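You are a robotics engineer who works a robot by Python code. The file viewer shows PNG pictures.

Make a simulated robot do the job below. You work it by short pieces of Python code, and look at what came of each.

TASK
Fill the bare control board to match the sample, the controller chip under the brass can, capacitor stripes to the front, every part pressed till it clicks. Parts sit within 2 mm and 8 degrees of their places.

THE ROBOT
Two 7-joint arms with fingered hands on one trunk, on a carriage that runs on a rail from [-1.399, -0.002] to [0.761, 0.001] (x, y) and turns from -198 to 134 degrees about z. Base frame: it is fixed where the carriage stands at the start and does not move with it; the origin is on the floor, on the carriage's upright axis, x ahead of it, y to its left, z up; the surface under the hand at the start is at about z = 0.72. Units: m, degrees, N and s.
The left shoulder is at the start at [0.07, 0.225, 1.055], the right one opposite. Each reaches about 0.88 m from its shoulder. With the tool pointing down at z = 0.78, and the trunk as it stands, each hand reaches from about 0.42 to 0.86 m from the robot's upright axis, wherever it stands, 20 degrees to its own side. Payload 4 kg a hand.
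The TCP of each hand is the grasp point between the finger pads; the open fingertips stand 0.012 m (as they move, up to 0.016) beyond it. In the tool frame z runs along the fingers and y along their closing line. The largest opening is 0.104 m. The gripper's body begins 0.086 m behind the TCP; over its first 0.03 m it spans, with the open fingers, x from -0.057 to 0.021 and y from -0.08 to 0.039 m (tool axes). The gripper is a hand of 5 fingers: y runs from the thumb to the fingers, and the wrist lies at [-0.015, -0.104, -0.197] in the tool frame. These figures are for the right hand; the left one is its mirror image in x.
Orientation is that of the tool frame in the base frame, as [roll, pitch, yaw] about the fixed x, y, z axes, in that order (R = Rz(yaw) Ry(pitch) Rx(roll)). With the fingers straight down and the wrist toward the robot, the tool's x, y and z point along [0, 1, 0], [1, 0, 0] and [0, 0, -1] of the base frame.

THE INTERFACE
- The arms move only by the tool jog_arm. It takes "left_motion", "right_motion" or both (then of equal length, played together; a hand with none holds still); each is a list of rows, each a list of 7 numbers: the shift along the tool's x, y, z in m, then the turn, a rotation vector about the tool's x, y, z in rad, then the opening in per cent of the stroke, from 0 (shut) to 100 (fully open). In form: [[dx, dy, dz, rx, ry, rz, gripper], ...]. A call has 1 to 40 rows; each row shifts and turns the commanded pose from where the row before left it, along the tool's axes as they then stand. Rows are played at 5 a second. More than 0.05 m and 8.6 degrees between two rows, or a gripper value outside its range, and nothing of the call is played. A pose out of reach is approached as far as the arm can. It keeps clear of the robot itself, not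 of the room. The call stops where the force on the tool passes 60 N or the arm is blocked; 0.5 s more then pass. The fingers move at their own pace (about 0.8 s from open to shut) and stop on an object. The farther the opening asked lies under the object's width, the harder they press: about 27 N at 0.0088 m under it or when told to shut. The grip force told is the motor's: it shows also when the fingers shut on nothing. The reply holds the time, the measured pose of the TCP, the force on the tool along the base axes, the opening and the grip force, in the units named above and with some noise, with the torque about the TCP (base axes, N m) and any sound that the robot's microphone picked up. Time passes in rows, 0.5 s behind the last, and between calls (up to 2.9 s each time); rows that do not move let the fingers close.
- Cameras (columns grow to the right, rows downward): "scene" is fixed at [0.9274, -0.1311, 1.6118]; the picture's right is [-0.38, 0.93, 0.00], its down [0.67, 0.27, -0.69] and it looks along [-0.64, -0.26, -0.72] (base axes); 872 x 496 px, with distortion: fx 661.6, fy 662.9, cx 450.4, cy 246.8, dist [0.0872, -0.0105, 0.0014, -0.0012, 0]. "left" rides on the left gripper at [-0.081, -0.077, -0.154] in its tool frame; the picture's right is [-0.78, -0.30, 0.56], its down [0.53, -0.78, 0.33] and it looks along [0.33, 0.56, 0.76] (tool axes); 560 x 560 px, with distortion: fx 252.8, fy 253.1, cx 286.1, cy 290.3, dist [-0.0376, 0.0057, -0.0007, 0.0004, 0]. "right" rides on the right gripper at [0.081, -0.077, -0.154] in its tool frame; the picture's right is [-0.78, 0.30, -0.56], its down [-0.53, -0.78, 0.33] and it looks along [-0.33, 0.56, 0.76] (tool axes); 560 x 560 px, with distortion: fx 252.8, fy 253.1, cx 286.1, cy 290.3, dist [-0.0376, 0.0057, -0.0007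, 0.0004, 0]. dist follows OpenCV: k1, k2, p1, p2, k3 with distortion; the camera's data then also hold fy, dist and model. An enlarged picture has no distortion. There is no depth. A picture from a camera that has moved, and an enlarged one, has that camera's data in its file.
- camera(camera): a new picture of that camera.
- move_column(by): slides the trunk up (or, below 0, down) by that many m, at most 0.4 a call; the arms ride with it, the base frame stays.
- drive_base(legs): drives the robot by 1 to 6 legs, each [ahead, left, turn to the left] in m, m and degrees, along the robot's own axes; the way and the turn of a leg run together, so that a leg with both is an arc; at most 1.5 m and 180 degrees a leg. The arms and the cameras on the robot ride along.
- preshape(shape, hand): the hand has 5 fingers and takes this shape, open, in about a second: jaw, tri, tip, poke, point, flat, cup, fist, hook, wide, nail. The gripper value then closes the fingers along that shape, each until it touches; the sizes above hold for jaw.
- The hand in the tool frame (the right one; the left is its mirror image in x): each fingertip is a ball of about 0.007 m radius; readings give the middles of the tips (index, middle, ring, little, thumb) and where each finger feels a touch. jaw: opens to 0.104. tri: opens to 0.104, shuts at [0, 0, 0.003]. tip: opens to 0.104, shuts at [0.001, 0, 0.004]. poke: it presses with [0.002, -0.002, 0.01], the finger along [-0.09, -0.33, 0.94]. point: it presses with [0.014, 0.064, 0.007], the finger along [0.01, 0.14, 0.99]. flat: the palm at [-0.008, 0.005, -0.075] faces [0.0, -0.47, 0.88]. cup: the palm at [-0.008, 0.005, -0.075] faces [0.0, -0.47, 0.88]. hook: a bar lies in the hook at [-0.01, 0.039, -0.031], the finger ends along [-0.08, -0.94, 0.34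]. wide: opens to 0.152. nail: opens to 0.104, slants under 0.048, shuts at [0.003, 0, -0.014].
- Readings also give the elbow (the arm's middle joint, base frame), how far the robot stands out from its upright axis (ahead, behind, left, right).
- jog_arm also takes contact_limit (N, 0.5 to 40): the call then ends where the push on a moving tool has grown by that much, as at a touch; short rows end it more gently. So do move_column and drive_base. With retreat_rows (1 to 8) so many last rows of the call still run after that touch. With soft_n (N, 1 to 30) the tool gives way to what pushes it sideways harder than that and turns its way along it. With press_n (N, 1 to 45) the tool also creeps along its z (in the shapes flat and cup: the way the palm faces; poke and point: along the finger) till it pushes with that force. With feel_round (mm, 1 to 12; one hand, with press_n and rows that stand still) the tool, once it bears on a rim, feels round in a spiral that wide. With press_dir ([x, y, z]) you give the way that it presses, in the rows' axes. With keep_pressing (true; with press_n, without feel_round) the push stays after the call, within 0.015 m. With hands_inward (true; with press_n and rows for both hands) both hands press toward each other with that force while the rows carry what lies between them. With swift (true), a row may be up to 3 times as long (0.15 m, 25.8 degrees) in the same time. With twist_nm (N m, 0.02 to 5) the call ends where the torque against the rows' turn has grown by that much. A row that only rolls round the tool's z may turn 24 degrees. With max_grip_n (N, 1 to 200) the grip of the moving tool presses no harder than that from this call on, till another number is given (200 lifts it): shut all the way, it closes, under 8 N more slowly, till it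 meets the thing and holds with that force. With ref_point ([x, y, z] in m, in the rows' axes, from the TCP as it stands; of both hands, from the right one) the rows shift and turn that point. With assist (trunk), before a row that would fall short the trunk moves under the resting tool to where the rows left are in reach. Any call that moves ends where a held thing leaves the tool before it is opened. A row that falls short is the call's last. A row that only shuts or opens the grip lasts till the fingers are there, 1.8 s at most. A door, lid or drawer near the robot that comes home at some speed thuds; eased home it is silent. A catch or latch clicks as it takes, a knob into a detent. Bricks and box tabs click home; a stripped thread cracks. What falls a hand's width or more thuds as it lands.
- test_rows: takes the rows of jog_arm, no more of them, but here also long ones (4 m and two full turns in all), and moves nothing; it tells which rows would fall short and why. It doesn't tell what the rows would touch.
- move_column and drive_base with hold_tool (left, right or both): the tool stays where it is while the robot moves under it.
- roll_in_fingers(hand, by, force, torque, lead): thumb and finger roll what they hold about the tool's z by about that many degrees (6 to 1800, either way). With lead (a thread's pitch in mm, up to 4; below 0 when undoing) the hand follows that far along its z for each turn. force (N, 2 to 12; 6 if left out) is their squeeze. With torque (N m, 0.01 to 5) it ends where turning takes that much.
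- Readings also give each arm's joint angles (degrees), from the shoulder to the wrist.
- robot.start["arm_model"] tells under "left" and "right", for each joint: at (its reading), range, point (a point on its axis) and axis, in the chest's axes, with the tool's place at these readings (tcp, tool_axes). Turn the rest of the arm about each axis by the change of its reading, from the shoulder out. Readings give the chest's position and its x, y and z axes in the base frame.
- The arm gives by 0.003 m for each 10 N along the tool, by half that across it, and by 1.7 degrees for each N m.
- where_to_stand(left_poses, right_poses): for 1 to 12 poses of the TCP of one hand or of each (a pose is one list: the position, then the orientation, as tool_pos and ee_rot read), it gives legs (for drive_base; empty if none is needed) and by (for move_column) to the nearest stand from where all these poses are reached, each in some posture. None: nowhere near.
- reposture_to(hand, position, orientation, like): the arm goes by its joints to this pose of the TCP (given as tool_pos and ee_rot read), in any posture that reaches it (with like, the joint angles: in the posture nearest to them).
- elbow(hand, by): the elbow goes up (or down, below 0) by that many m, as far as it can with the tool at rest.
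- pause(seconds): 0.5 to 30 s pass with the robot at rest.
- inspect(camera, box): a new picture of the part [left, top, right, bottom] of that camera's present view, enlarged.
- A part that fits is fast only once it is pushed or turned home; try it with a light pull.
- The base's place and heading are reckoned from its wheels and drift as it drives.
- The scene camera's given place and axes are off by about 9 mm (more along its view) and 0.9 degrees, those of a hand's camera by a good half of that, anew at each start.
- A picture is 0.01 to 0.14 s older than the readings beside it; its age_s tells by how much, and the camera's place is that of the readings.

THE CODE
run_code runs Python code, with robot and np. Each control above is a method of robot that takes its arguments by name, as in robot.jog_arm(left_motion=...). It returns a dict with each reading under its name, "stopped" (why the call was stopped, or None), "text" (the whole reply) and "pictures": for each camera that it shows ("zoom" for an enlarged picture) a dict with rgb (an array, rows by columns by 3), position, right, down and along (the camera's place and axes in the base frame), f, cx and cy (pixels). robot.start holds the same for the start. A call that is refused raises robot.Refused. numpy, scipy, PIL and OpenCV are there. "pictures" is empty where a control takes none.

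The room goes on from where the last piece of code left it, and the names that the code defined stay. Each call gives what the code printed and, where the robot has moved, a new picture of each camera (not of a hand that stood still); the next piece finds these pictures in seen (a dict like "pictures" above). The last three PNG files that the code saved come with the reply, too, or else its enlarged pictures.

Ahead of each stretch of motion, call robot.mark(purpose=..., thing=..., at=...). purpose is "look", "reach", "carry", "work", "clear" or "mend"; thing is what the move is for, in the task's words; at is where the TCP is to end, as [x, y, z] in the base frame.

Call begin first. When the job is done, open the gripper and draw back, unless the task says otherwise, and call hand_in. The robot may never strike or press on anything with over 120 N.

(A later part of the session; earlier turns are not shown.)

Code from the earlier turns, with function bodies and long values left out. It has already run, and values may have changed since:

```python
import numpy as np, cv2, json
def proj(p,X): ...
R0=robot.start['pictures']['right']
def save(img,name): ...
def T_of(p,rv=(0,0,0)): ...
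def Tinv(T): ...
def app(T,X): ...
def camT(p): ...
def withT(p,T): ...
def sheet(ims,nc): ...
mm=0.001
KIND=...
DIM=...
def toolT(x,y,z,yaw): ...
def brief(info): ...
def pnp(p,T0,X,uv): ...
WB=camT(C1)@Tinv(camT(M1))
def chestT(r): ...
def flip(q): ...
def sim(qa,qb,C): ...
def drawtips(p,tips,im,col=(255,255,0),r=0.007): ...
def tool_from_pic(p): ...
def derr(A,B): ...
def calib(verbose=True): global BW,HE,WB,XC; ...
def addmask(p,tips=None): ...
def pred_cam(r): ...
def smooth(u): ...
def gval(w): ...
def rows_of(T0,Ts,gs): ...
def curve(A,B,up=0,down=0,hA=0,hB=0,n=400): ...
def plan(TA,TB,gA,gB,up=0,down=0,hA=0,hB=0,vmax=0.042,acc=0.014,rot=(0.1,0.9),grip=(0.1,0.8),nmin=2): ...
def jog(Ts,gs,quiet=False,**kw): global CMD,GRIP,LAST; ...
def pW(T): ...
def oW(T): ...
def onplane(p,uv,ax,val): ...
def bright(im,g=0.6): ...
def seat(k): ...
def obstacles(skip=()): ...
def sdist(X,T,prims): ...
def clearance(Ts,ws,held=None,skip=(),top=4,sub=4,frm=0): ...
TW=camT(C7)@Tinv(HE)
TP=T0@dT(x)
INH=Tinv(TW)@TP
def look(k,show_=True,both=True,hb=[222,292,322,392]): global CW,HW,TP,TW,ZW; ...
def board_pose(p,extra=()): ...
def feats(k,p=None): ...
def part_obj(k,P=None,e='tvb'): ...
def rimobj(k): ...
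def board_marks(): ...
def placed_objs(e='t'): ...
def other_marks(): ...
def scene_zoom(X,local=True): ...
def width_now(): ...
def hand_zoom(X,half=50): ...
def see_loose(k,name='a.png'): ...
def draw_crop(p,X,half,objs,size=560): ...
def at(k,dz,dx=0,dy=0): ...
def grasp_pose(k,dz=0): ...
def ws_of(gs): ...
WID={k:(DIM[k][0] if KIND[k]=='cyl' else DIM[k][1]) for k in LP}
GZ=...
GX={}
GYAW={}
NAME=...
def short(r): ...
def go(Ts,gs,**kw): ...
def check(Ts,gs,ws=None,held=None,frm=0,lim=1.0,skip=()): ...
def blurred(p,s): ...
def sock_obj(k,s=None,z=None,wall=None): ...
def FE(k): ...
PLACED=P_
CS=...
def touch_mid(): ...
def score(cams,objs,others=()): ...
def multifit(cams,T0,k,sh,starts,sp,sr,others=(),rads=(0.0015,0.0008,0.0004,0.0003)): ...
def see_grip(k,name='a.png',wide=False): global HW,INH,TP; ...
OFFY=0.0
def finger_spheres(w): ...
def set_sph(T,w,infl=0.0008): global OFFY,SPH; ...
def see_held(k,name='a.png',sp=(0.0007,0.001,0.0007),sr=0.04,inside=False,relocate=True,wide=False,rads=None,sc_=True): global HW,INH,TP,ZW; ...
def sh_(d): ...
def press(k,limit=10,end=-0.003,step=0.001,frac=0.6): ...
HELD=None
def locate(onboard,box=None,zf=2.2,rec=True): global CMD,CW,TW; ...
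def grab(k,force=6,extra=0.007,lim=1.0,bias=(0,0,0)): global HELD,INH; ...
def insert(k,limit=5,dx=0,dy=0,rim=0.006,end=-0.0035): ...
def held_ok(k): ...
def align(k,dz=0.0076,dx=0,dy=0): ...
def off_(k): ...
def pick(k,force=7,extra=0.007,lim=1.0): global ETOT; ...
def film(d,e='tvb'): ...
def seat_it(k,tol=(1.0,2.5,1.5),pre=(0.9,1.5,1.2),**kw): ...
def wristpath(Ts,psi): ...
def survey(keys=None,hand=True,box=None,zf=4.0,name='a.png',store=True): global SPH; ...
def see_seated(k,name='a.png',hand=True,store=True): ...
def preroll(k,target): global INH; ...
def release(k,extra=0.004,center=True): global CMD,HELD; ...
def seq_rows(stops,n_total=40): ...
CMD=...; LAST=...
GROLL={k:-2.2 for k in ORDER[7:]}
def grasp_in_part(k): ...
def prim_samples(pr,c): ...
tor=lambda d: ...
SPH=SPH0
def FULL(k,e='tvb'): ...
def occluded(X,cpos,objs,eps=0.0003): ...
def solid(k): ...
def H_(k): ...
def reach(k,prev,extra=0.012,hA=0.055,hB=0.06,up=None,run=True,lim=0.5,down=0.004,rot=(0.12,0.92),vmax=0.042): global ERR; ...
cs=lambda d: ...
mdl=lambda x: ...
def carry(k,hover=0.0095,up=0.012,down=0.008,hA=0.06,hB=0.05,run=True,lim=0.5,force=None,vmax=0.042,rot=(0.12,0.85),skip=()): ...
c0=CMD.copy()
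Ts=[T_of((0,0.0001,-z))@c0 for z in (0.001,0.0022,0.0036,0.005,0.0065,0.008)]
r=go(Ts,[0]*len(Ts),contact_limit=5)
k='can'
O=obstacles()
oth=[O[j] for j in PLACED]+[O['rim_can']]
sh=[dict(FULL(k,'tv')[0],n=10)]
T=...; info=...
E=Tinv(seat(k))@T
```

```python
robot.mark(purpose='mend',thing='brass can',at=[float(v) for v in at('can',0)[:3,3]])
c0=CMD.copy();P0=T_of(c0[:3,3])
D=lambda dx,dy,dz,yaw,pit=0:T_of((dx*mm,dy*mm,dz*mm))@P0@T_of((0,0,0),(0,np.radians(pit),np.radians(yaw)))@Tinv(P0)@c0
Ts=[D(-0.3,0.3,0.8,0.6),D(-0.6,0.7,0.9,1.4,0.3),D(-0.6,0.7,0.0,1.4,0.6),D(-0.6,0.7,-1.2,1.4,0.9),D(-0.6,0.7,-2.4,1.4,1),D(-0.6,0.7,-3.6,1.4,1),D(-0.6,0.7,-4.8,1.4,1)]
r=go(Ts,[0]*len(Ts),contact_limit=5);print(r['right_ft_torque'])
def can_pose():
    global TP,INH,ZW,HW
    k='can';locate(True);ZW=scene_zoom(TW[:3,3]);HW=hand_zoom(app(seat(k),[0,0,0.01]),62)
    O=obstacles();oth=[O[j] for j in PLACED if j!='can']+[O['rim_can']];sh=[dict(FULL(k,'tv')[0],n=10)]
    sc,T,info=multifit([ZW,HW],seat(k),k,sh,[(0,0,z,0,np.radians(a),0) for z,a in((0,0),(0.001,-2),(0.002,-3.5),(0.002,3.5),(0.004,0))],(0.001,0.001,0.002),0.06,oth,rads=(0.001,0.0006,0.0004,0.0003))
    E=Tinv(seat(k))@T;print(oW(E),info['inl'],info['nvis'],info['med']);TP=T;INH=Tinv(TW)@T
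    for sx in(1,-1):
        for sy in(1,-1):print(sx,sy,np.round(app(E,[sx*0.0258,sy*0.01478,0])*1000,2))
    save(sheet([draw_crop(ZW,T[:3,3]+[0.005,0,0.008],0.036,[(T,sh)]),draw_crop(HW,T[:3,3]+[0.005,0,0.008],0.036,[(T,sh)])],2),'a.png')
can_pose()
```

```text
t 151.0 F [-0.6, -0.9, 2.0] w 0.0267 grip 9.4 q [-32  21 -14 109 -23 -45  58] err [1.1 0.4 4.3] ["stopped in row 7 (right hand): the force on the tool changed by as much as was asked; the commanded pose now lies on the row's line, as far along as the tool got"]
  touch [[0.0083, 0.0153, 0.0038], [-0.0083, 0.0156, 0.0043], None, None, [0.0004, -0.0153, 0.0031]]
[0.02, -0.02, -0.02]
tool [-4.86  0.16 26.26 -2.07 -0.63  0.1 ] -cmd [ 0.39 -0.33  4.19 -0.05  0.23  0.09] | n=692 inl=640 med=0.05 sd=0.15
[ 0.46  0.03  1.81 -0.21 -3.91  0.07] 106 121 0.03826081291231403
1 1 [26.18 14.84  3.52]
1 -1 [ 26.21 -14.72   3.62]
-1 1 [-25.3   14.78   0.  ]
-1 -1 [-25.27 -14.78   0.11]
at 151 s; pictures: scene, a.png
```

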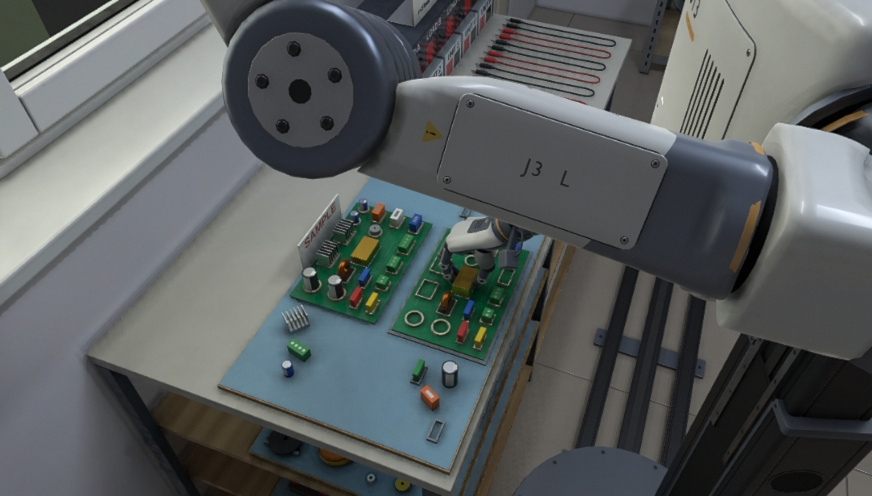

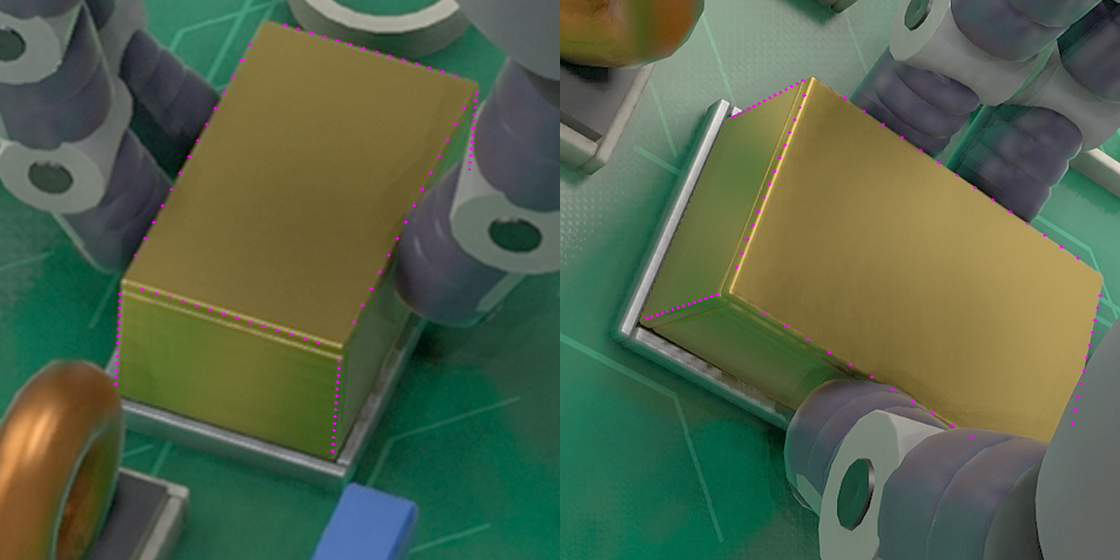

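```python
c0=CMD.copy();P0=T_of(c0[:3,3])
Ts=[D(-0.7,0,0.4,0),D(-1.4,0,0.4,0),D(-1.4,0,-0.6,0,0.3),D(-1.3,0,-1.8,0,0.6),D(-1.1,0,-3.0,0,0.9),D(-1.0,0,-4.2,0,1),D(-1.0,0,-5.4,0,1)]
r=go(Ts,[0]*len(Ts),contact_limit=6);print(r['right_ft_torque']);can_pose()
```

```text
t 153.2 F [1.4, -2.0, 1.5] w 0.0271 grip 10.2 q [-32  20 -14 108 -24 -46  57] err [1.  0.1 2.8] ['heard: snap', "stopped in row 7 (right hand): the force on the tool changed by as much as was asked; the commanded pose now lies on the row's line, as far along as the tool got"]
  touch [[0.0081, 0.015, 0.0042], [-0.0085, 0.0147, 0.0023], None, None, [0.0007, -0.0148, 0.0027]]
[-0.02, 0.0, 0.03]
tool [-5.02  0.1  24.19 -1.84  0.01  0.1 ] -cmd [ 0.84 -0.06  3.33  0.23 -0.36  0.  ] | n=691 inl=653 med=0.05 sd=0.15
[-0.29 -0.12  0.07  0.1   0.38 -0.15] 103 119 0.03465915618579287
1 1 [25.55 14.59 -0.07]
1 -1 [ 25.47 -14.97  -0.12]
-1 1 [-26.05  14.73   0.27]
-1 -1 [-26.13 -14.83   0.22]
at 153 s; pictures: scene, a.png
```

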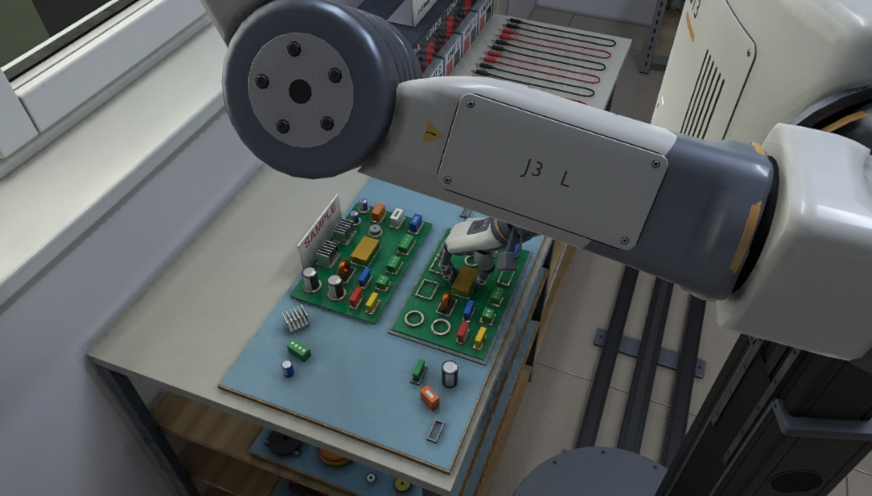

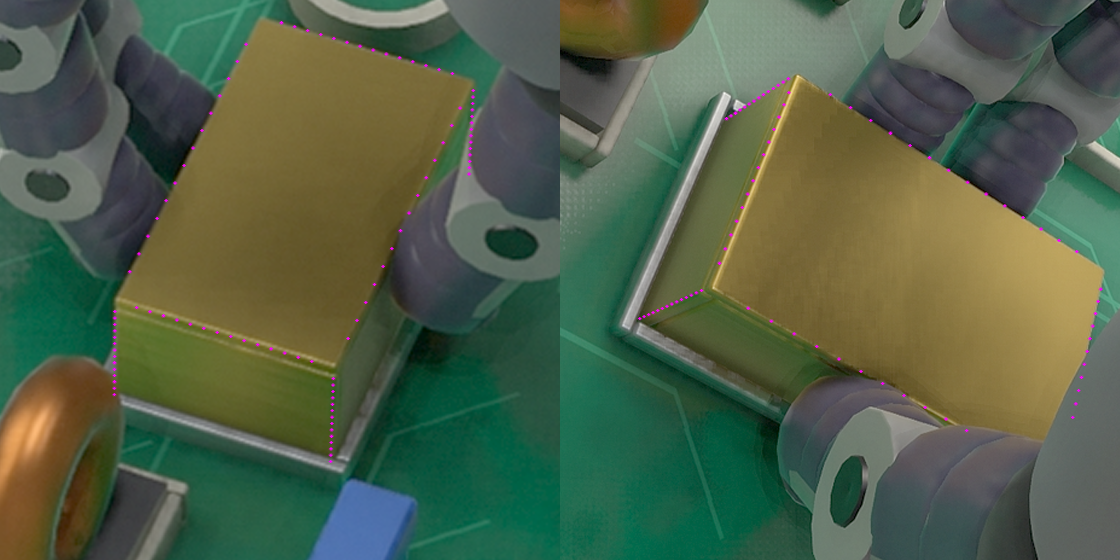

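```python
import inspect as _ins
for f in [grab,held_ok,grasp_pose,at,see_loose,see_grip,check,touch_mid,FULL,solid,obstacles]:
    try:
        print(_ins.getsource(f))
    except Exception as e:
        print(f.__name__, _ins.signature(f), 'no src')
print(DIM); print(KIND)
print(pW(WB@grasp_pose('buzzer')), pW(WB@CMD))
zs=scene_zoom(np.array([-0.3535,0.0256,-0.008]))
save(bright(zs['rgb']),'a.png')
```

```text
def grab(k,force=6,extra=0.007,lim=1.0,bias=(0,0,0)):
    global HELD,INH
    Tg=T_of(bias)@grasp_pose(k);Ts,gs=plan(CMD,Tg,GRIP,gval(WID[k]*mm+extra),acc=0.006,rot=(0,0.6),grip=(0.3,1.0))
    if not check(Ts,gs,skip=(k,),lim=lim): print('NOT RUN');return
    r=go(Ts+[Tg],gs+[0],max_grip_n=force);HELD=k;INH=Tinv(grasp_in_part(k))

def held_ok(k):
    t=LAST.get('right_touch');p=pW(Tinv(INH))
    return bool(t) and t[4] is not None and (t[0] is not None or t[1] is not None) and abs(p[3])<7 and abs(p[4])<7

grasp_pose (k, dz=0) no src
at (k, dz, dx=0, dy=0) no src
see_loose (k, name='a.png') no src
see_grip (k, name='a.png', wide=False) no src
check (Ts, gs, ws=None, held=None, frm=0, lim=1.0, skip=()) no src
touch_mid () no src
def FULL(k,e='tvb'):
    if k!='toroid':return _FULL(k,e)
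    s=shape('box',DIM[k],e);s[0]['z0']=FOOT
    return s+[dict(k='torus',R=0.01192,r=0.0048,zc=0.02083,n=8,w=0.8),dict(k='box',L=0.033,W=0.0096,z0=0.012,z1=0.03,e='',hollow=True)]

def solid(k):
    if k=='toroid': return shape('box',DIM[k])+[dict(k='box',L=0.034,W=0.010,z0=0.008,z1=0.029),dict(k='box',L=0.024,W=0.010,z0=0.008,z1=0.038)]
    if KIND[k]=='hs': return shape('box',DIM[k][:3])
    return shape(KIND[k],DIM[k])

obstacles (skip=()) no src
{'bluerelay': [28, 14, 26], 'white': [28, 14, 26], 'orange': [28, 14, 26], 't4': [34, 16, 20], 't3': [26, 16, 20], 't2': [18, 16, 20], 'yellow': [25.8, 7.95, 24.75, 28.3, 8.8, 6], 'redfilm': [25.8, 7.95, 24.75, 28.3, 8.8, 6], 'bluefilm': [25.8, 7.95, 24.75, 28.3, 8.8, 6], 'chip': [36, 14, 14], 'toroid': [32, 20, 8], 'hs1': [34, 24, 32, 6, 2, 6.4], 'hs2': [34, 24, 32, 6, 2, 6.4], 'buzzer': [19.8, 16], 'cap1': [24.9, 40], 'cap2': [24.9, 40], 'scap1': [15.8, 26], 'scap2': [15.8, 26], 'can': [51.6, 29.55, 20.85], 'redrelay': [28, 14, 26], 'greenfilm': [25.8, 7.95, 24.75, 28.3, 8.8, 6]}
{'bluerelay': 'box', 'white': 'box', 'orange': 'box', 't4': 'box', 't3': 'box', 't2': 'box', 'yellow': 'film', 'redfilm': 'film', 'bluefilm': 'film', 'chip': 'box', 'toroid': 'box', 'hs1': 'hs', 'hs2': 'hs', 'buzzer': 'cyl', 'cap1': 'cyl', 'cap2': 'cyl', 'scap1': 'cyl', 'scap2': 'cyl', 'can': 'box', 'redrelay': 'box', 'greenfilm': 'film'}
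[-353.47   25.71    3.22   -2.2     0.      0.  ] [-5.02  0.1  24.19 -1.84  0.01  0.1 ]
at 153 s; pictures: a.png
```

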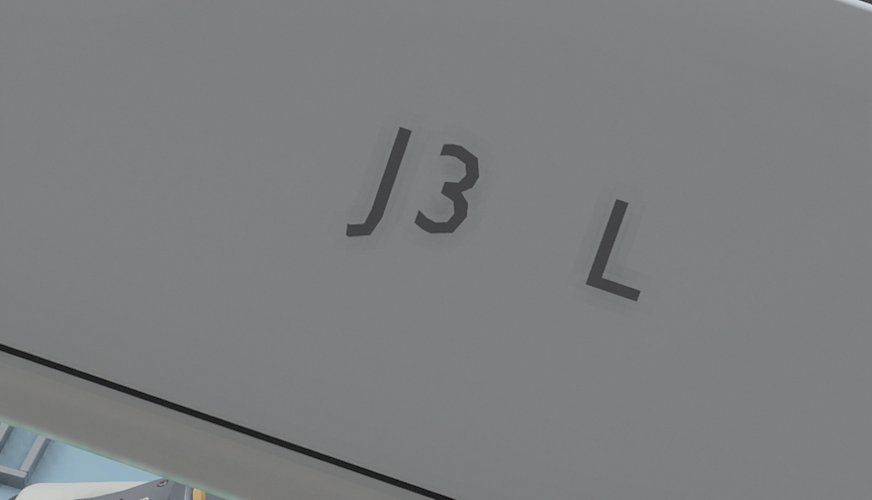

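```python
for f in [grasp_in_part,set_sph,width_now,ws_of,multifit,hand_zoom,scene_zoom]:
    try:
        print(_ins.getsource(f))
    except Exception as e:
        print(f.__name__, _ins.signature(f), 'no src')
print({k:v for k,v in LAST.items() if k not in('text','pictures')})
print(LAST['text'][:1500])
for k in ['buzzer','scap2','cap1','hs1']: print(k,pW(grasp_in_part(k)))
import dis
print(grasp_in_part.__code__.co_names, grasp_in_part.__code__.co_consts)
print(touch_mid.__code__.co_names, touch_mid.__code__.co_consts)
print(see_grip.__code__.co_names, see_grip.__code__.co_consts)
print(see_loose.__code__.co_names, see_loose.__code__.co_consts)
l=robot.camera(camera='left')['pictures']['left'];r_=robot.camera(camera='right')['pictures']['right']
save(np.hstack([l['rgb'],r_['rgb']]),'a.png')
```

```text
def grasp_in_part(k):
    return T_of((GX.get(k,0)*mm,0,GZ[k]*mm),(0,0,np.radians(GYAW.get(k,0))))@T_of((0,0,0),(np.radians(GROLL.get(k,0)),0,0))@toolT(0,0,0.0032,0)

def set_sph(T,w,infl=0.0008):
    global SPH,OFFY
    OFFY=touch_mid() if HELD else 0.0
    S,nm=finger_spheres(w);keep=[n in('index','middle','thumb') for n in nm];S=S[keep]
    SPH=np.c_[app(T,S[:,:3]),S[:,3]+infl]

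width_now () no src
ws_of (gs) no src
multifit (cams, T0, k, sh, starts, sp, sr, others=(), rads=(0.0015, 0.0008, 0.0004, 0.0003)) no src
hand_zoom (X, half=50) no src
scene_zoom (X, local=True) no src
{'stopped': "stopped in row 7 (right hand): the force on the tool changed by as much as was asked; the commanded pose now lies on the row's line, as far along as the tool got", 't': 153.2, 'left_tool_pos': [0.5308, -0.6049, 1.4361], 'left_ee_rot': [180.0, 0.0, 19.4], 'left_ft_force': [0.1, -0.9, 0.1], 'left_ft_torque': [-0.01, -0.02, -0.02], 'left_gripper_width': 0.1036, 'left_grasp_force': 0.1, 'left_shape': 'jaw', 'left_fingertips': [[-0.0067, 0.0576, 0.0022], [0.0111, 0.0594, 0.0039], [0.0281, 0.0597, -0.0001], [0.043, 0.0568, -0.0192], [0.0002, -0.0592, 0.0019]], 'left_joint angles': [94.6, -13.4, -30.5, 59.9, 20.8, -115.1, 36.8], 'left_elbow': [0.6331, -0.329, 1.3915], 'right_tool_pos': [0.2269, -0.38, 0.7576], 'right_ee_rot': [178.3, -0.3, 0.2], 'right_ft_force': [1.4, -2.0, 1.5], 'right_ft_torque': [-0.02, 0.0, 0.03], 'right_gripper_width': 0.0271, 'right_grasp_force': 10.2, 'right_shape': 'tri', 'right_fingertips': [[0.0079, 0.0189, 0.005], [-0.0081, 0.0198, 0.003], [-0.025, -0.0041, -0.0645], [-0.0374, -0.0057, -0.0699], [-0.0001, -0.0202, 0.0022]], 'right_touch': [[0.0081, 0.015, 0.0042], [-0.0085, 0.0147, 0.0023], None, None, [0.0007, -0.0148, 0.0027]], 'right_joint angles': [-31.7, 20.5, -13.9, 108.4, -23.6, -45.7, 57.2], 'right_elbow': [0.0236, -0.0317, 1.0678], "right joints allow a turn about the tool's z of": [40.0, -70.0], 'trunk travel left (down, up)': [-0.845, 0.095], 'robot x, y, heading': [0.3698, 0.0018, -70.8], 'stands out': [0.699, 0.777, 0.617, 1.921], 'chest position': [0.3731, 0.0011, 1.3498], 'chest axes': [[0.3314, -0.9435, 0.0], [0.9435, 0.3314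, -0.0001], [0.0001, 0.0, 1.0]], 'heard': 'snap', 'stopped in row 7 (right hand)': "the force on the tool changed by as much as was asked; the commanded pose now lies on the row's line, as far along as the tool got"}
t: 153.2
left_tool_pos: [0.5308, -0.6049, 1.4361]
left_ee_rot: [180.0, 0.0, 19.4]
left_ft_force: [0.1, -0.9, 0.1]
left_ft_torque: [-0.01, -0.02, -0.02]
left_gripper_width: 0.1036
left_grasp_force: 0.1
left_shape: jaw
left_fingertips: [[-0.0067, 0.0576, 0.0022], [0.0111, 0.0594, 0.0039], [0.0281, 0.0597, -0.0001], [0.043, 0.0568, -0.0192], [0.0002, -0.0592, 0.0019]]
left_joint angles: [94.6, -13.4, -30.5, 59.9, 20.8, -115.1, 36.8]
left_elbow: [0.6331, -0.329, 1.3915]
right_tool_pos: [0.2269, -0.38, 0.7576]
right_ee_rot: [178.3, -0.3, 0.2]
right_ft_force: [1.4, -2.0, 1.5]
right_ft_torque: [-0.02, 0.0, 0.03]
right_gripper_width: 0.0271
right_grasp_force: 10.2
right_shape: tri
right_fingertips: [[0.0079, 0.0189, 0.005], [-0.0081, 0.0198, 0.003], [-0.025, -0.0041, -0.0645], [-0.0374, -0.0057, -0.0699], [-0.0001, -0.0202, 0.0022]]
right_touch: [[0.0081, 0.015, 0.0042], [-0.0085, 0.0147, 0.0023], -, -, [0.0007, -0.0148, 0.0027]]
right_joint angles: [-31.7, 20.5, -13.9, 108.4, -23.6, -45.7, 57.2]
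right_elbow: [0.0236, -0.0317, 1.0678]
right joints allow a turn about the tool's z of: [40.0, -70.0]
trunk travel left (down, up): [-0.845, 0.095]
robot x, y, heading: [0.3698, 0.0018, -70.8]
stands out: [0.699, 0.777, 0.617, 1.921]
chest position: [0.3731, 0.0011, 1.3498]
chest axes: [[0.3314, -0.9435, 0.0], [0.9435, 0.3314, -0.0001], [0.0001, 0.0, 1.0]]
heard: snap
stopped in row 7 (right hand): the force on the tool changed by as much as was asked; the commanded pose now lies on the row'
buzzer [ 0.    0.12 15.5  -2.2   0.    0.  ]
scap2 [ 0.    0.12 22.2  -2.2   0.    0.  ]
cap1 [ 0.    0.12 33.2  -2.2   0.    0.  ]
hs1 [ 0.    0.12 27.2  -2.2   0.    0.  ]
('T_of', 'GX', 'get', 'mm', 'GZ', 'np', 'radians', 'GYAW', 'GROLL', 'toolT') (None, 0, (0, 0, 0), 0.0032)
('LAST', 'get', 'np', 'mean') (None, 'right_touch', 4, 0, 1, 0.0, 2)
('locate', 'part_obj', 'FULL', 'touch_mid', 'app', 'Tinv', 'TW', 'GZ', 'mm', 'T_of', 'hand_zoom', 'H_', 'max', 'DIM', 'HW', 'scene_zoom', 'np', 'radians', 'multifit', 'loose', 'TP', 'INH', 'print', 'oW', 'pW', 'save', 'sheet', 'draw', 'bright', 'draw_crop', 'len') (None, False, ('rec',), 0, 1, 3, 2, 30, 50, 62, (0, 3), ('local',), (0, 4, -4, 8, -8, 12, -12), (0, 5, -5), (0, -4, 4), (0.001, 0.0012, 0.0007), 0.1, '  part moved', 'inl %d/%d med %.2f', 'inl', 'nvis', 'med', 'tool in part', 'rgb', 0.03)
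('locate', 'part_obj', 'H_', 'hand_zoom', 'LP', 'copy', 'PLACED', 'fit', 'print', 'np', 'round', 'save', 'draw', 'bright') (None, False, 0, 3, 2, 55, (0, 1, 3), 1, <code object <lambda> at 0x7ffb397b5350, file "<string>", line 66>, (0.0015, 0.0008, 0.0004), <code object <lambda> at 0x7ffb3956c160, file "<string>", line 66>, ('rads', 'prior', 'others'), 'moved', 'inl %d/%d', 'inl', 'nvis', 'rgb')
at 153 s; pictures: a.png
```

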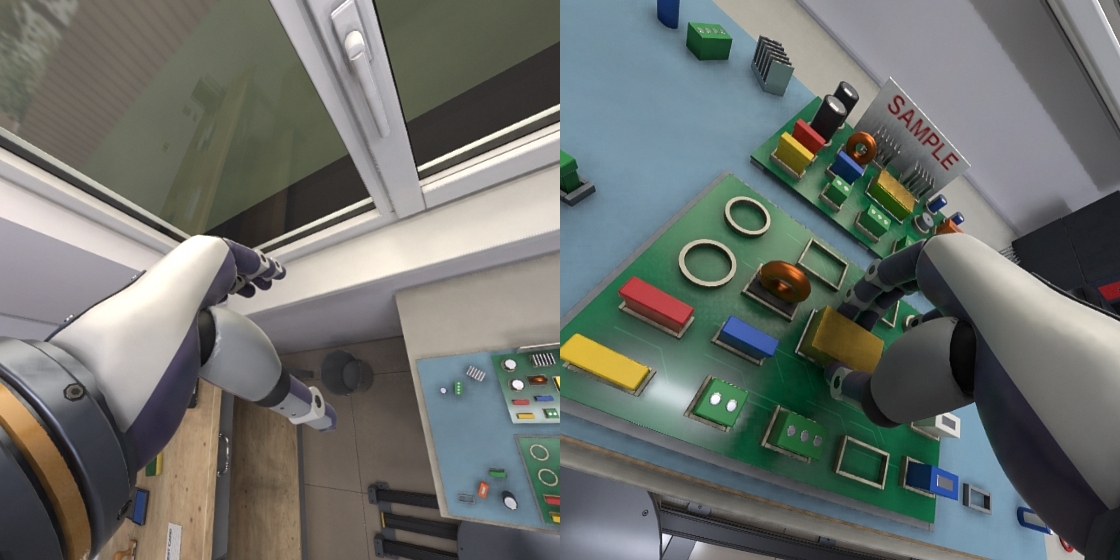

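```python
_touch_mid=touch_mid
def gap_mid(): return _touch_mid()-(0.0003 if HELD and KIND[HELD]=='cyl' else 0)
def touch_mid():
    b=_touch_mid();t=LAST.get('right_touch')
    if HELD and KIND[HELD]=='cyl' and t and t[4] is not None and (t[0] is not None or t[1] is not None):
        r=DIM[HELD][0]/2*mm;R=r+0.0047;b+=r*(1-np.sqrt(1-(0.008/R)**2))/2
    return b
def set_sph(T,w,infl=0.0008):
    global SPH,OFFY
    OFFY=gap_mid() if HELD else 0.0
    S,nm=finger_spheres(w);keep=[n in('index','middle','thumb') for n in nm];S=S[keep]
    SPH=np.c_[app(T,S[:,:3]),S[:,3]+infl]
def release(k,extra=0.004,center=True):
    global HELD,CMD
    robot.mark(purpose='clear',thing=NAME[k],at=[float(v) for v in CMD[:3,3]])
    off=gap_mid();fz=max(LAST['right_ft_force'][2],0);dz=fz*0.0003 if fz>1.5 else 0
    sh=CMD[:3,1]*off*(1 if center and abs(off)>0.0008 else 0);rest=off-sh@CMD[:3,1]
    w=WID[k]*mm+extra+2*abs(rest);c0=CMD.copy()
    r=go([T_of(sh+[0,0,dz])@CMD],[gval(w)]);CMD=T_of(sh)@c0;PLACED.append(k);HELD=None;print('  opened to',round(w*1000,1),'shift',np.round(sh*1000,1))
GY={}
for k in ['buzzer','scap1','scap2','cap1','cap2']:
    R=DIM[k][0]/2+4.7;d=R-np.sqrt(R*R-64);WID[k]=DIM[k][0]-d;GY[k]=d/2
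print(WID,GY)
def grasp_in_part(k):
    return T_of((GX.get(k,0)*mm,0,GZ[k]*mm),(0,0,np.radians(GYAW.get(k,0))))@T_of((0,GY.get(k,0)*mm,0),(np.radians(GROLL.get(k,0)),0,0))@toolT(0,0,0.0032,0)
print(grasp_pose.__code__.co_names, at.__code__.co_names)
print(np.round(grasp_in_part('buzzer'),3))
c=withT(R0,camT(CW))
u=proj(c,[(-0.3535,0.0256,-0.004),(-0.06,-0.008-0.19,0.02)]);print(u)
z1=robot.inspect(camera='right',box=[int(u[0][0])-45,min(int(u[0][1])-45,470),int(u[0][0])+45,min(int(u[0][1])+45,560)] if 45<u[0][0]<515 else [470,470,560,560])['pictures']['zoom']
save(bright(z1['rgb']),'a.png')
z2=robot.inspect(camera='right',box=[345,180,415,250])['pictures']['zoom'];save(bright(z2['rgb']),'b.png')
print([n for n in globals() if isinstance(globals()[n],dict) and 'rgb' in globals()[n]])
```

```text
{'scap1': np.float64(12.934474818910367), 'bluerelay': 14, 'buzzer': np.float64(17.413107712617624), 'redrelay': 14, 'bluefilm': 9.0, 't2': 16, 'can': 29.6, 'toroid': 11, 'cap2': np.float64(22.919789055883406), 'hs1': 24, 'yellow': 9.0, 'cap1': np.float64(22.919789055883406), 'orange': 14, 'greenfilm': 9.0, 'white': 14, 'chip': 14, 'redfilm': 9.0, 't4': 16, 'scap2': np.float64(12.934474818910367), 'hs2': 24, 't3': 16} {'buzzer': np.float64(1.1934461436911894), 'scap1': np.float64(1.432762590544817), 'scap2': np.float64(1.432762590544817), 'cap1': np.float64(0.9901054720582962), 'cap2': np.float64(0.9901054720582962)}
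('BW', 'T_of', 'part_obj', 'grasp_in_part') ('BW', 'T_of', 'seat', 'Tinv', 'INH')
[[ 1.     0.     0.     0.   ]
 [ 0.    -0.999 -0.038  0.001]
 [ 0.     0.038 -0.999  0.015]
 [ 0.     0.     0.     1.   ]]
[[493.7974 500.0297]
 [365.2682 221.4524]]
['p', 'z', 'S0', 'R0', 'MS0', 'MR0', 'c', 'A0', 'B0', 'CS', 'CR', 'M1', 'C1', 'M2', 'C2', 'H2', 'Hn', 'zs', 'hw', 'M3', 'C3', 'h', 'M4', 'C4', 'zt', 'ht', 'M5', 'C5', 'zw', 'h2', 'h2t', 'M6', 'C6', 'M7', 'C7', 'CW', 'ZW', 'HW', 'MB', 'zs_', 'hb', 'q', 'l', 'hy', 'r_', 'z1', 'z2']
at 153 s; pictures: a.png, b.png
```

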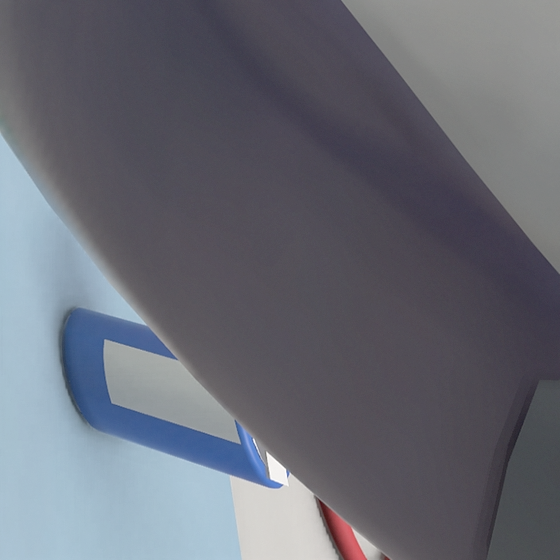

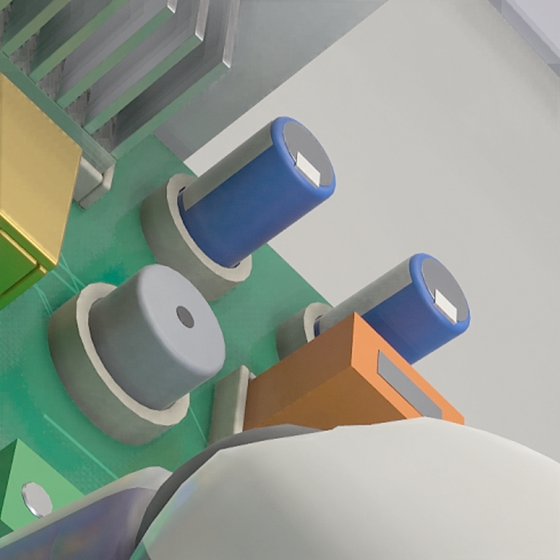

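```python
X=np.array([-0.3535,0.0256,-0.006])
ims=[]
for n in ['MS0','MR0','A0','B0','CS','CR','C1','C2','C3','C4','C5','C6','C7']:
    c=globals()[n]
    try:
        u=proj(c,[X])[0];h,w=c['rgb'].shape[:2]
        print(n,(h,w),np.round(u),np.round(c['position'],3))
    except Exception as e: print(n,e)
def fingers_at(T,w):
    S,nm=finger_spheres(w);return np.c_[app(T,S[:,:3]),S[:,3]],nm
im=draw_crop(CS,X,0.06,[(part_obj('buzzer')[0],FULL('buzzer'))]);save(im,'a.png')
```

```text
MS0 (1977, 2116) [2677. 1328.] [ 0.927 -0.131  1.612]
MR0 (2241, 1560) [-1730.  2066.] [ 0.117 -0.514  1.198]
A0 (1977, 2116) [2625. 1332.] [ 0.919 -0.131  1.628]
B0 (2241, 1560) [-1756.  2091.] [ 0.119 -0.514  1.194]
CS (1977, 2116) [1911.  272.] [0.692 0.241 0.888]
CR (2241, 1560) [-2126.  2866.] [-0.106 -0.14   0.452]
C1 (1235, 1110) [ 634. 1087.] [-0.309  0.09   0.452]
C2 (1058, 950) [544. 932.] [-0.308  0.09   0.452]
C3 (960, 1023) [ 954. 2128.] [0.186 0.05  0.281]
C4 (831, 838) [1125. 2554.] [0.187 0.051 0.189]
C5 (831, 838) [1368. 3039.] [0.186 0.052 0.165]
C6 (834, 886) [873. 616.] [-0.031  0.095  0.183]
C7 (834, 886) [892. 619.] [-0.033  0.097  0.18 ]
at 153 s; pictures: a.png
```

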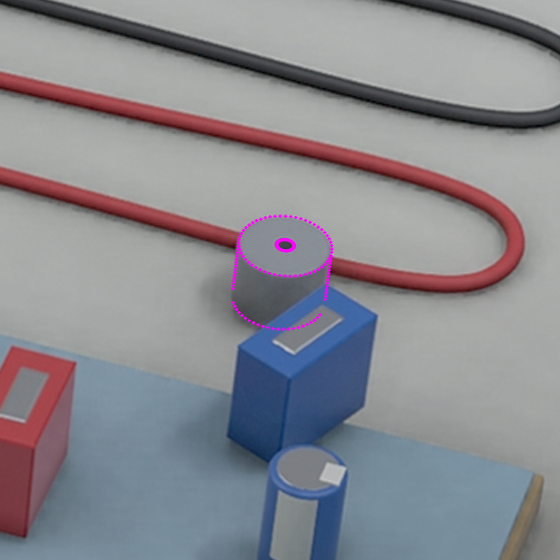

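```python
GZ['buzzer']=13.3
release('can',extra=0.005)
print(LAST['right_touch'],LAST['right_ft_force'])
reach('buzzer','can',hA=0.05,hB=0.07)
```

```text
t 154.3 F [-0.7, 0.0, 0.0] w 0.0348 grip 0.0 q [-32  20 -14 108 -24 -46  57] err [-0.8  1.4 -1.3] []
  opened to 34.6 shift [ 0. -0.  0.]
Traceback (most recent call last):
  File "code106", line 4, in <module>
    print(LAST['right_touch'],LAST['right_ft_force'])
          ~~~~^^^^^^^^^^^^^^^
KeyError: 'right_touch'
at 154 s; pictures: scene, right
```

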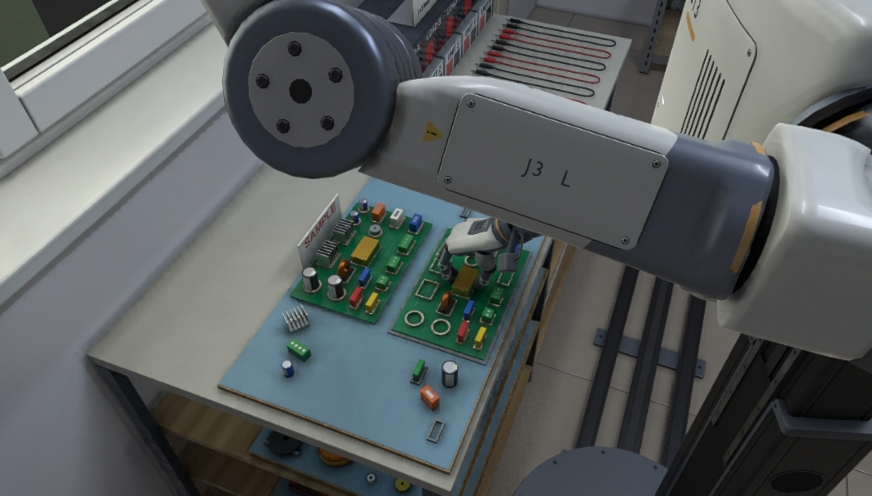

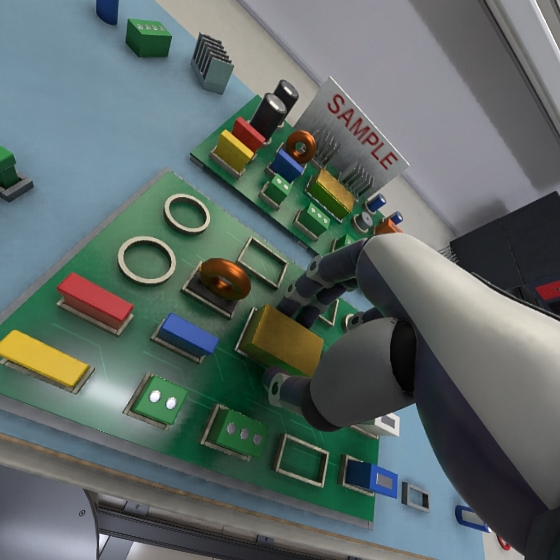

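```python
reach('buzzer','can',hA=0.05,hB=0.07,extra=0.013)
```

```text
rows 14 clear [(4.4, 'rim_can', 'thumb', 0.0), (5.9, 'board', 'thumb', 0.0), (9.2, 'rim_chip', 'index', 0.0), (10.0, 'chip', 'middle', 0.0)] 
  after lift [(10.5, 'buzzer', 'index', 12.0), (15.3, 'can', 'index', 0.0)]
t 157.6 F [-0.8, -0.5, 0.0] w 0.0321 grip 0.2 q [-56  46  11  82  -1   1  62] err [ 0.8  0.8 -0.9] []
tool [-353.59   28.35   18.89   -2.05    0.38   -0.  ] -cmd [-0.12  1.44 -0.03  0.15  0.38 -0.  ] | n=174 inl=160 med=0.05 sd=0.36
buzzer [-353.55   25.67  -12.28    0.  ] moved [-0.08  0.08  0.    0.  ] inl 50/58
  seated can [-0.01 -0.03  0.3   0.12  0.06 -0.3 ] inl 35/37 med 0.04 board [0.15 0.35]
at 158 s; pictures: scene, right, a.png, b.png
```

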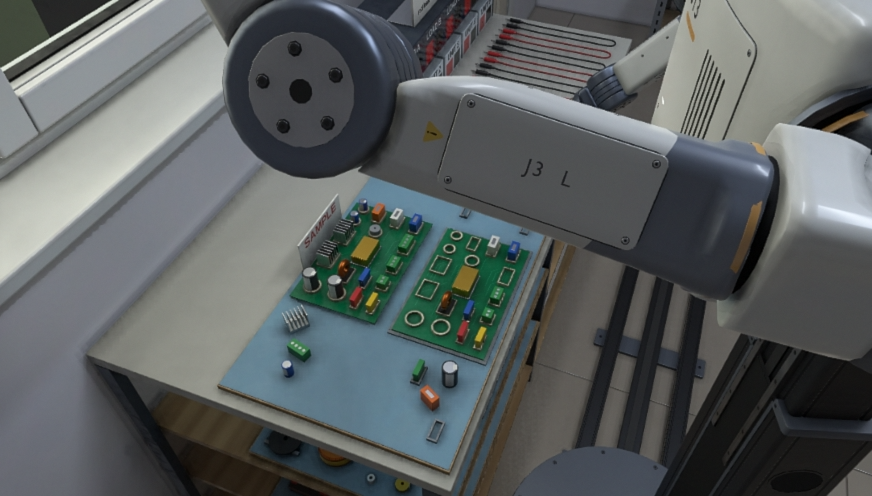

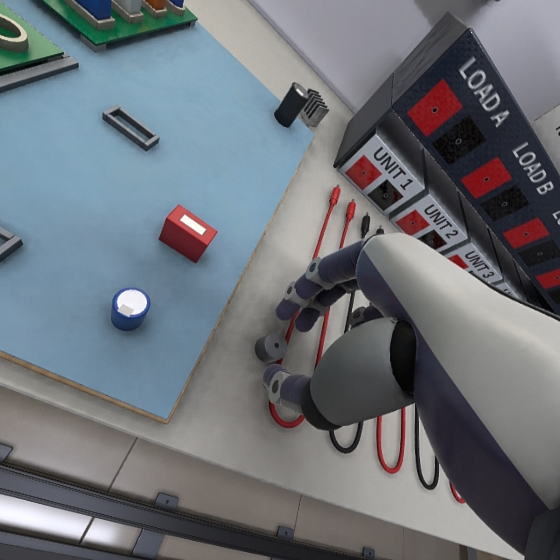

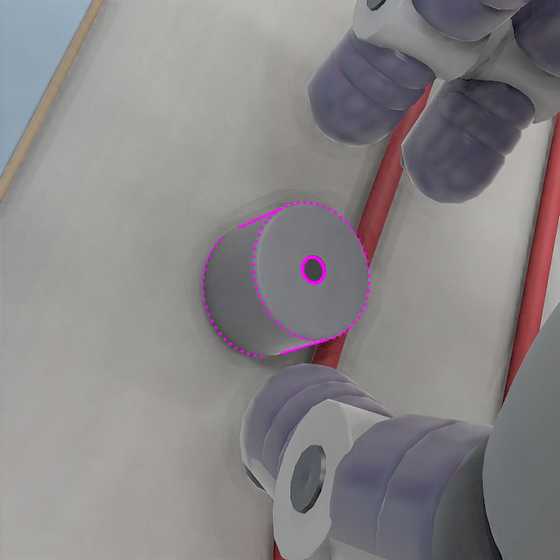

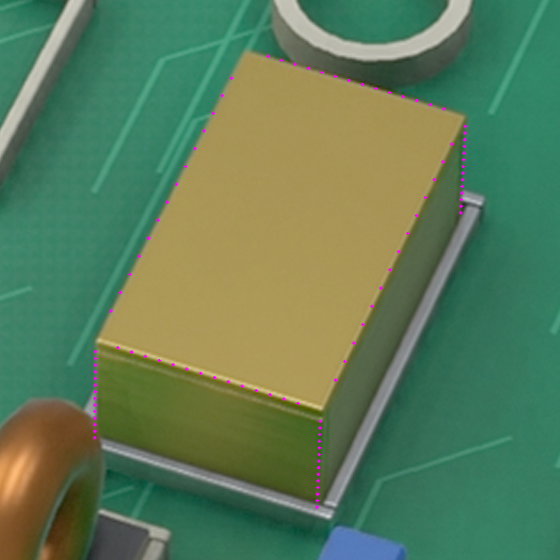

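```python
ok=pick('buzzer',extra=0.007);print(ok,LAST.get('right_touch'),LAST['right_fingertips'],LAST['right_gripper_width'])
```

```text
rows 4 clear [(6.4, 'table', 'thumb', 4.0), (30.7, 'mat', 'index', 4.0), (60.2, 'redrelay', 'index', 4.0), (74.4, 'scap1', 'thumb', 4.0)] 
t 159.5 F [0.0, -0.4, -1.1] w 0.0138 grip 4.9 q [-53  45   9  79  -1   3  61] err [-0.4  1.7  0.3] []
  touch [[0.0063, 0.0065, 0.0038], [-0.0058, 0.0079, 0.0044], None, None, [-0.0012, -0.0096, 0.0034]]
tool [-354.3    27.88    5.49   -2.54    0.3     0.  ] -cmd [-0.52  0.46  0.88 -0.34  0.3   0.  ] | n=124 inl=115 med=0.04 sd=0.39
  part moved [-0.54  2.78 -0.01 -0.06 -1.43 -1.84] inl 38/43 med 0.08 tool in part [ 0.24 -0.6  17.78 -2.44  1.73  1.85]
True [[0.0063, 0.0065, 0.0038], [-0.0058, 0.0079, 0.0044], None, None, [-0.0012, -0.0096, 0.0034]] [[0.0094, 0.0114, 0.0043], [-0.0089, 0.0124, 0.0043], [-0.0251, -0.0071, -0.0554], [-0.0362, -0.0079, -0.0623], [0.0004, -0.0152, 0.0025]] 0.0138
at 160 s; pictures: scene, right, b.png
```

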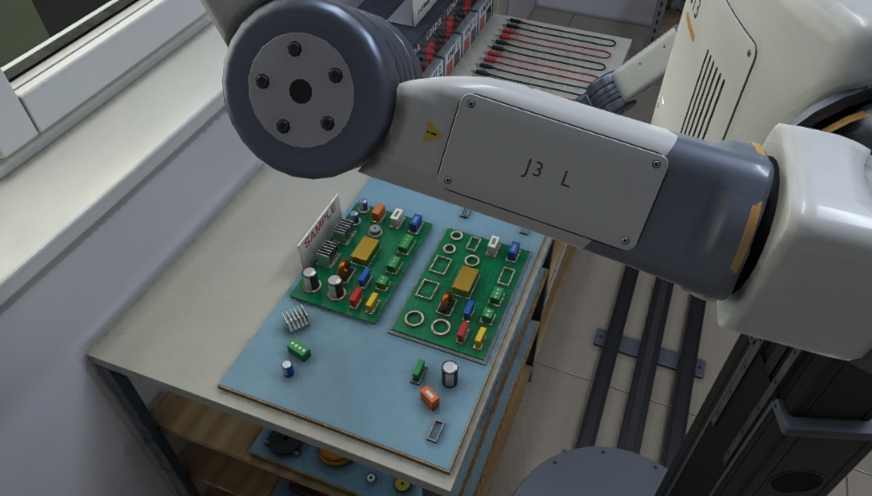

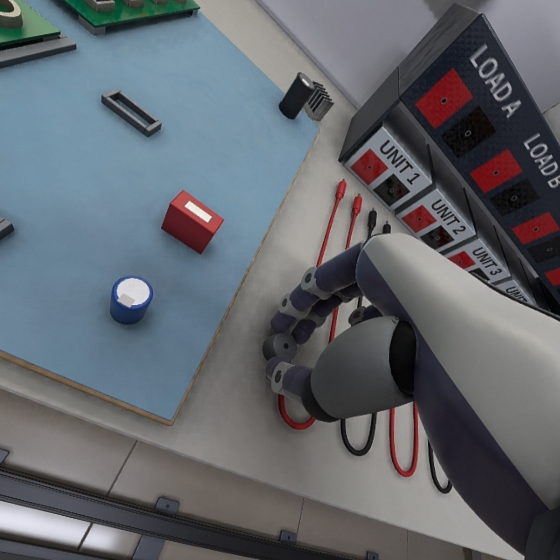

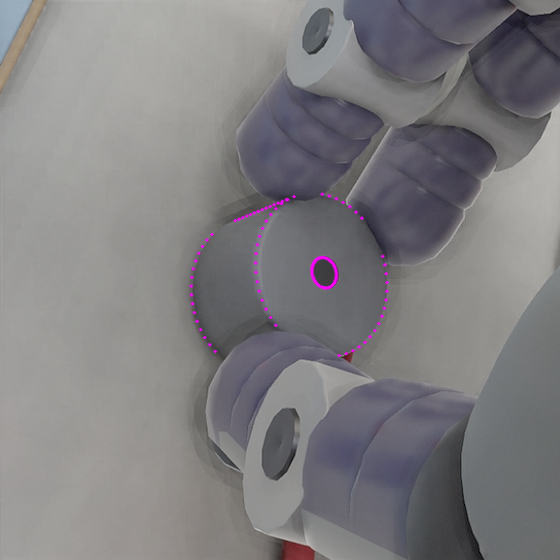

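```python
G=T_of((0,0,GZ['buzzer']*mm))
Tp=TP.copy();c_=app(TP,[0,0,0.012]);Tp[:3,:3]=np.eye(3);Tp[:3,3]=c_-[0,0,0.012];INH=Tinv(TW)@Tp;print(pW(Tinv(INH)))
carry('buzzer',hover=0.0095,hA=0.075,hB=0.055,up=0.014,force=9)
print(LAST.get('right_touch'),LAST['right_fingertips'])
```

```text
[ 0.08 -0.59 17.78 -2.54  0.3   0.  ]
rows 13 clear [(4.2, 'rim_buzzer', 'part', 13.0), (7.2, 'table', 'thumb', 0.0), (10.2, 'board', 'part', 13.0), (13.9, 'white', 'part', 9.5)] 
t 162.5 F [0.2, -0.8, 0.2] w 0.0129 grip 7.6 q [-36  28  -9 110 -17 -42  58] err [ 1.  -1.9  2.3] []
  touch [[0.0066, 0.0065, 0.0037], [-0.0051, 0.0083, 0.0042], None, None, [-0.0007, -0.0098, 0.0031]]
tool [-61.16  -8.65  38.06  -2.29  -0.29   0.04] -cmd [-0.66 -1.77  2.11  0.25 -0.59  0.04] | n=599 inl=568 med=0.05 sd=0.15
  predicted [-1.06  0.02 12.29  0.26 -0.59  0.04] board shift [0.18 0.41] touch off 0.4
  part-seat [-1.23 -0.92 12.4   0.06 -0.73  0.04] inl 39/41 med 0.07 sd [0.28 0.28 0.52 0.95 0.82 1.42]
  part-seat [-1.09 -0.79 12.75 -0.01 -0.91  0.04] inl 77/83 med 0.07 sd [0.19 0.13 0.26 0.77 0.68 1.42]
  tool in part [ 0.21  0.14 17.31 -2.28  0.62  0.01]
[[0.0066, 0.0065, 0.0037], [-0.0051, 0.0083, 0.0042], None, None, [-0.0007, -0.0098, 0.0031]] [[0.0094, 0.0114, 0.0043], [-0.0089, 0.0124, 0.0043], [-0.0248, -0.0043, -0.0667], [-0.0366, -0.004, -0.0697], [-0.0009, -0.0154, 0.0031]]
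at 163 s; pictures: scene, right, a.png
```

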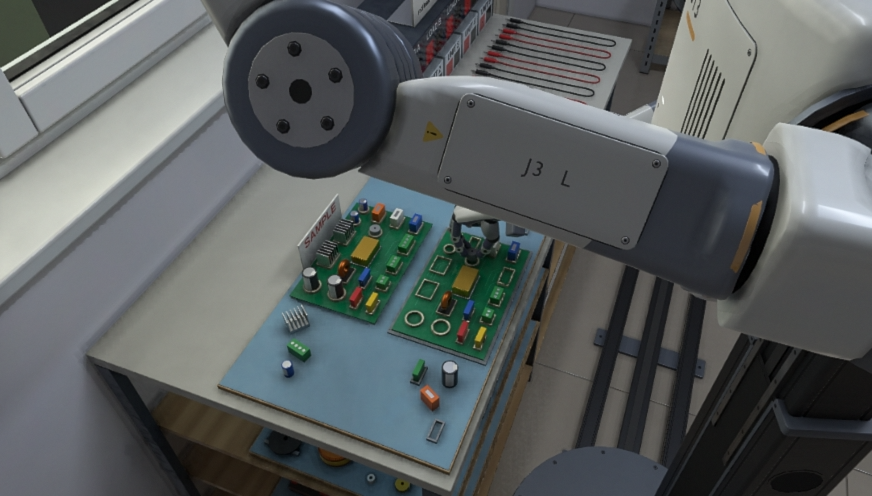

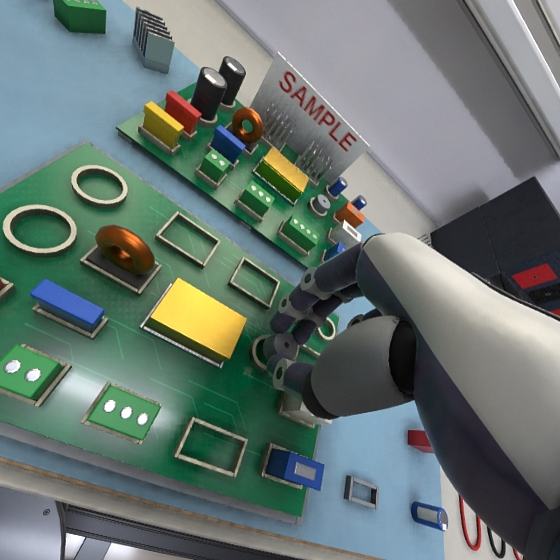

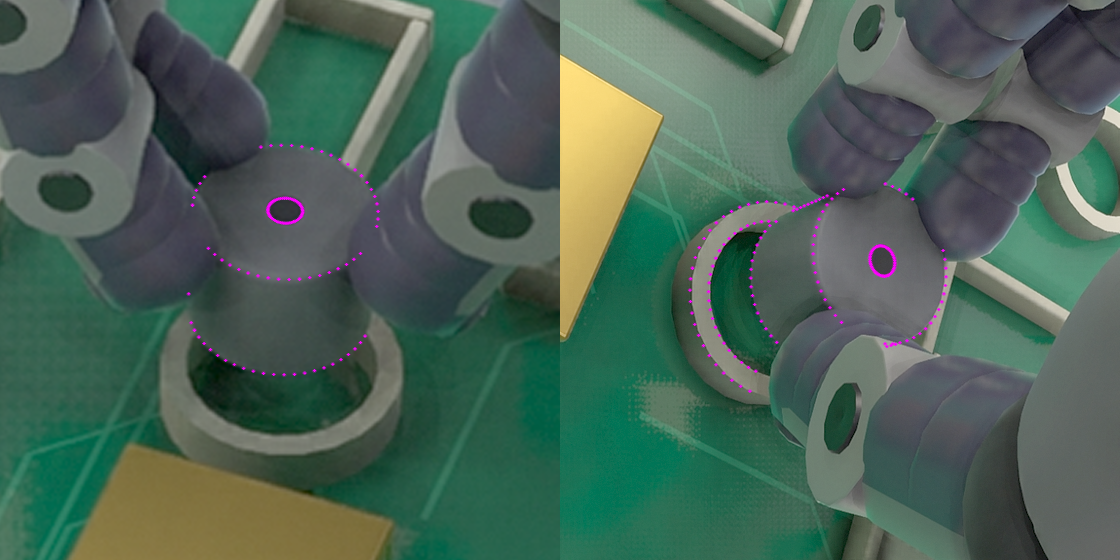

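```python
r=seat_it('buzzer')
```

```text
t 163.4 F [0.4, 0.1, -0.3] w 0.0128 grip 7.2 q [-36  27  -9 110 -19 -42  58] err [0.7 1.1 0.7] []
  touch [[0.0058, 0.0072, 0.0045], [-0.0044, 0.0073, 0.0031], None, None, [0.0008, -0.0101, 0.003]]
tool [-60.13  -7.99  33.37  -2.61   0.48   0.03] -cmd [-0.34 -0.13  0.46 -0.33 -0.14  0.02] | n=596 inl=570 med=0.05 sd=0.15
  predicted [-0.29 -0.23  8.06 -0.32 -0.14  0.02] board shift [0.19 0.41] touch off -0.6
  part-seat [-0.11 -0.42  8.02 -0.27 -0.31  0.02] inl 41/44 med 0.05 sd [0.21 0.2  0.38 0.75 0.68 0.97]
  part-seat [-0.03 -0.35  8.28 -0.36 -0.45  0.02] inl 76/86 med 0.06 sd [0.17 0.12 0.24 0.67 0.6  0.97]
  tool in part [ 0.04  0.25 17.09 -2.24  0.93  0.01]
t 165.5 F [-2.0, -1.0, 1.5] w 0.012 grip 9.2 q [-35  26 -10 108 -20 -42  58] err [1.6 0.6 2.1] ['heard: snap', "stopped in row 7 (right hand): the force on the tool changed by as much as was asked; the commanded pose now lies on the row's line, as far along as the tool got"]
  touch [[0.006, 0.0072, 0.0037], [-0.0061, 0.0079, 0.0032], None, None, [0.0006, -0.0097, 0.003]]
  torque [0.0, -0.02, 0.0]
tool [-60.02  -7.51  24.86  -2.34   1.11   0.  ] -cmd [-0.06  0.24  2.79 -0.1   0.18 -0.01] | n=586 inl=559 med=0.05 sd=0.14
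  predicted [-0.12  0.22 -0.23 -0.1   0.19 -0.  ] board shift [0.25 0.41] touch off -0.4
  part-seat [ 0.02  0.03 -0.13  0.27 -0.33 -0.  ] inl 31/37 med 0.08 sd [0.3  0.29 0.51 0.98 0.91 1.25]
  part-seat [ 0.14  0.05 -0.07  0.27 -0.86 -0.  ] inl 58/71 med 0.09 sd [0.23 0.16 0.32 0.93 0.79 1.25]
  tool in part [ 0.1   0.52 16.93 -2.61  1.97 -0.  ]
at 165 s; pictures: scene, right, a.png
```

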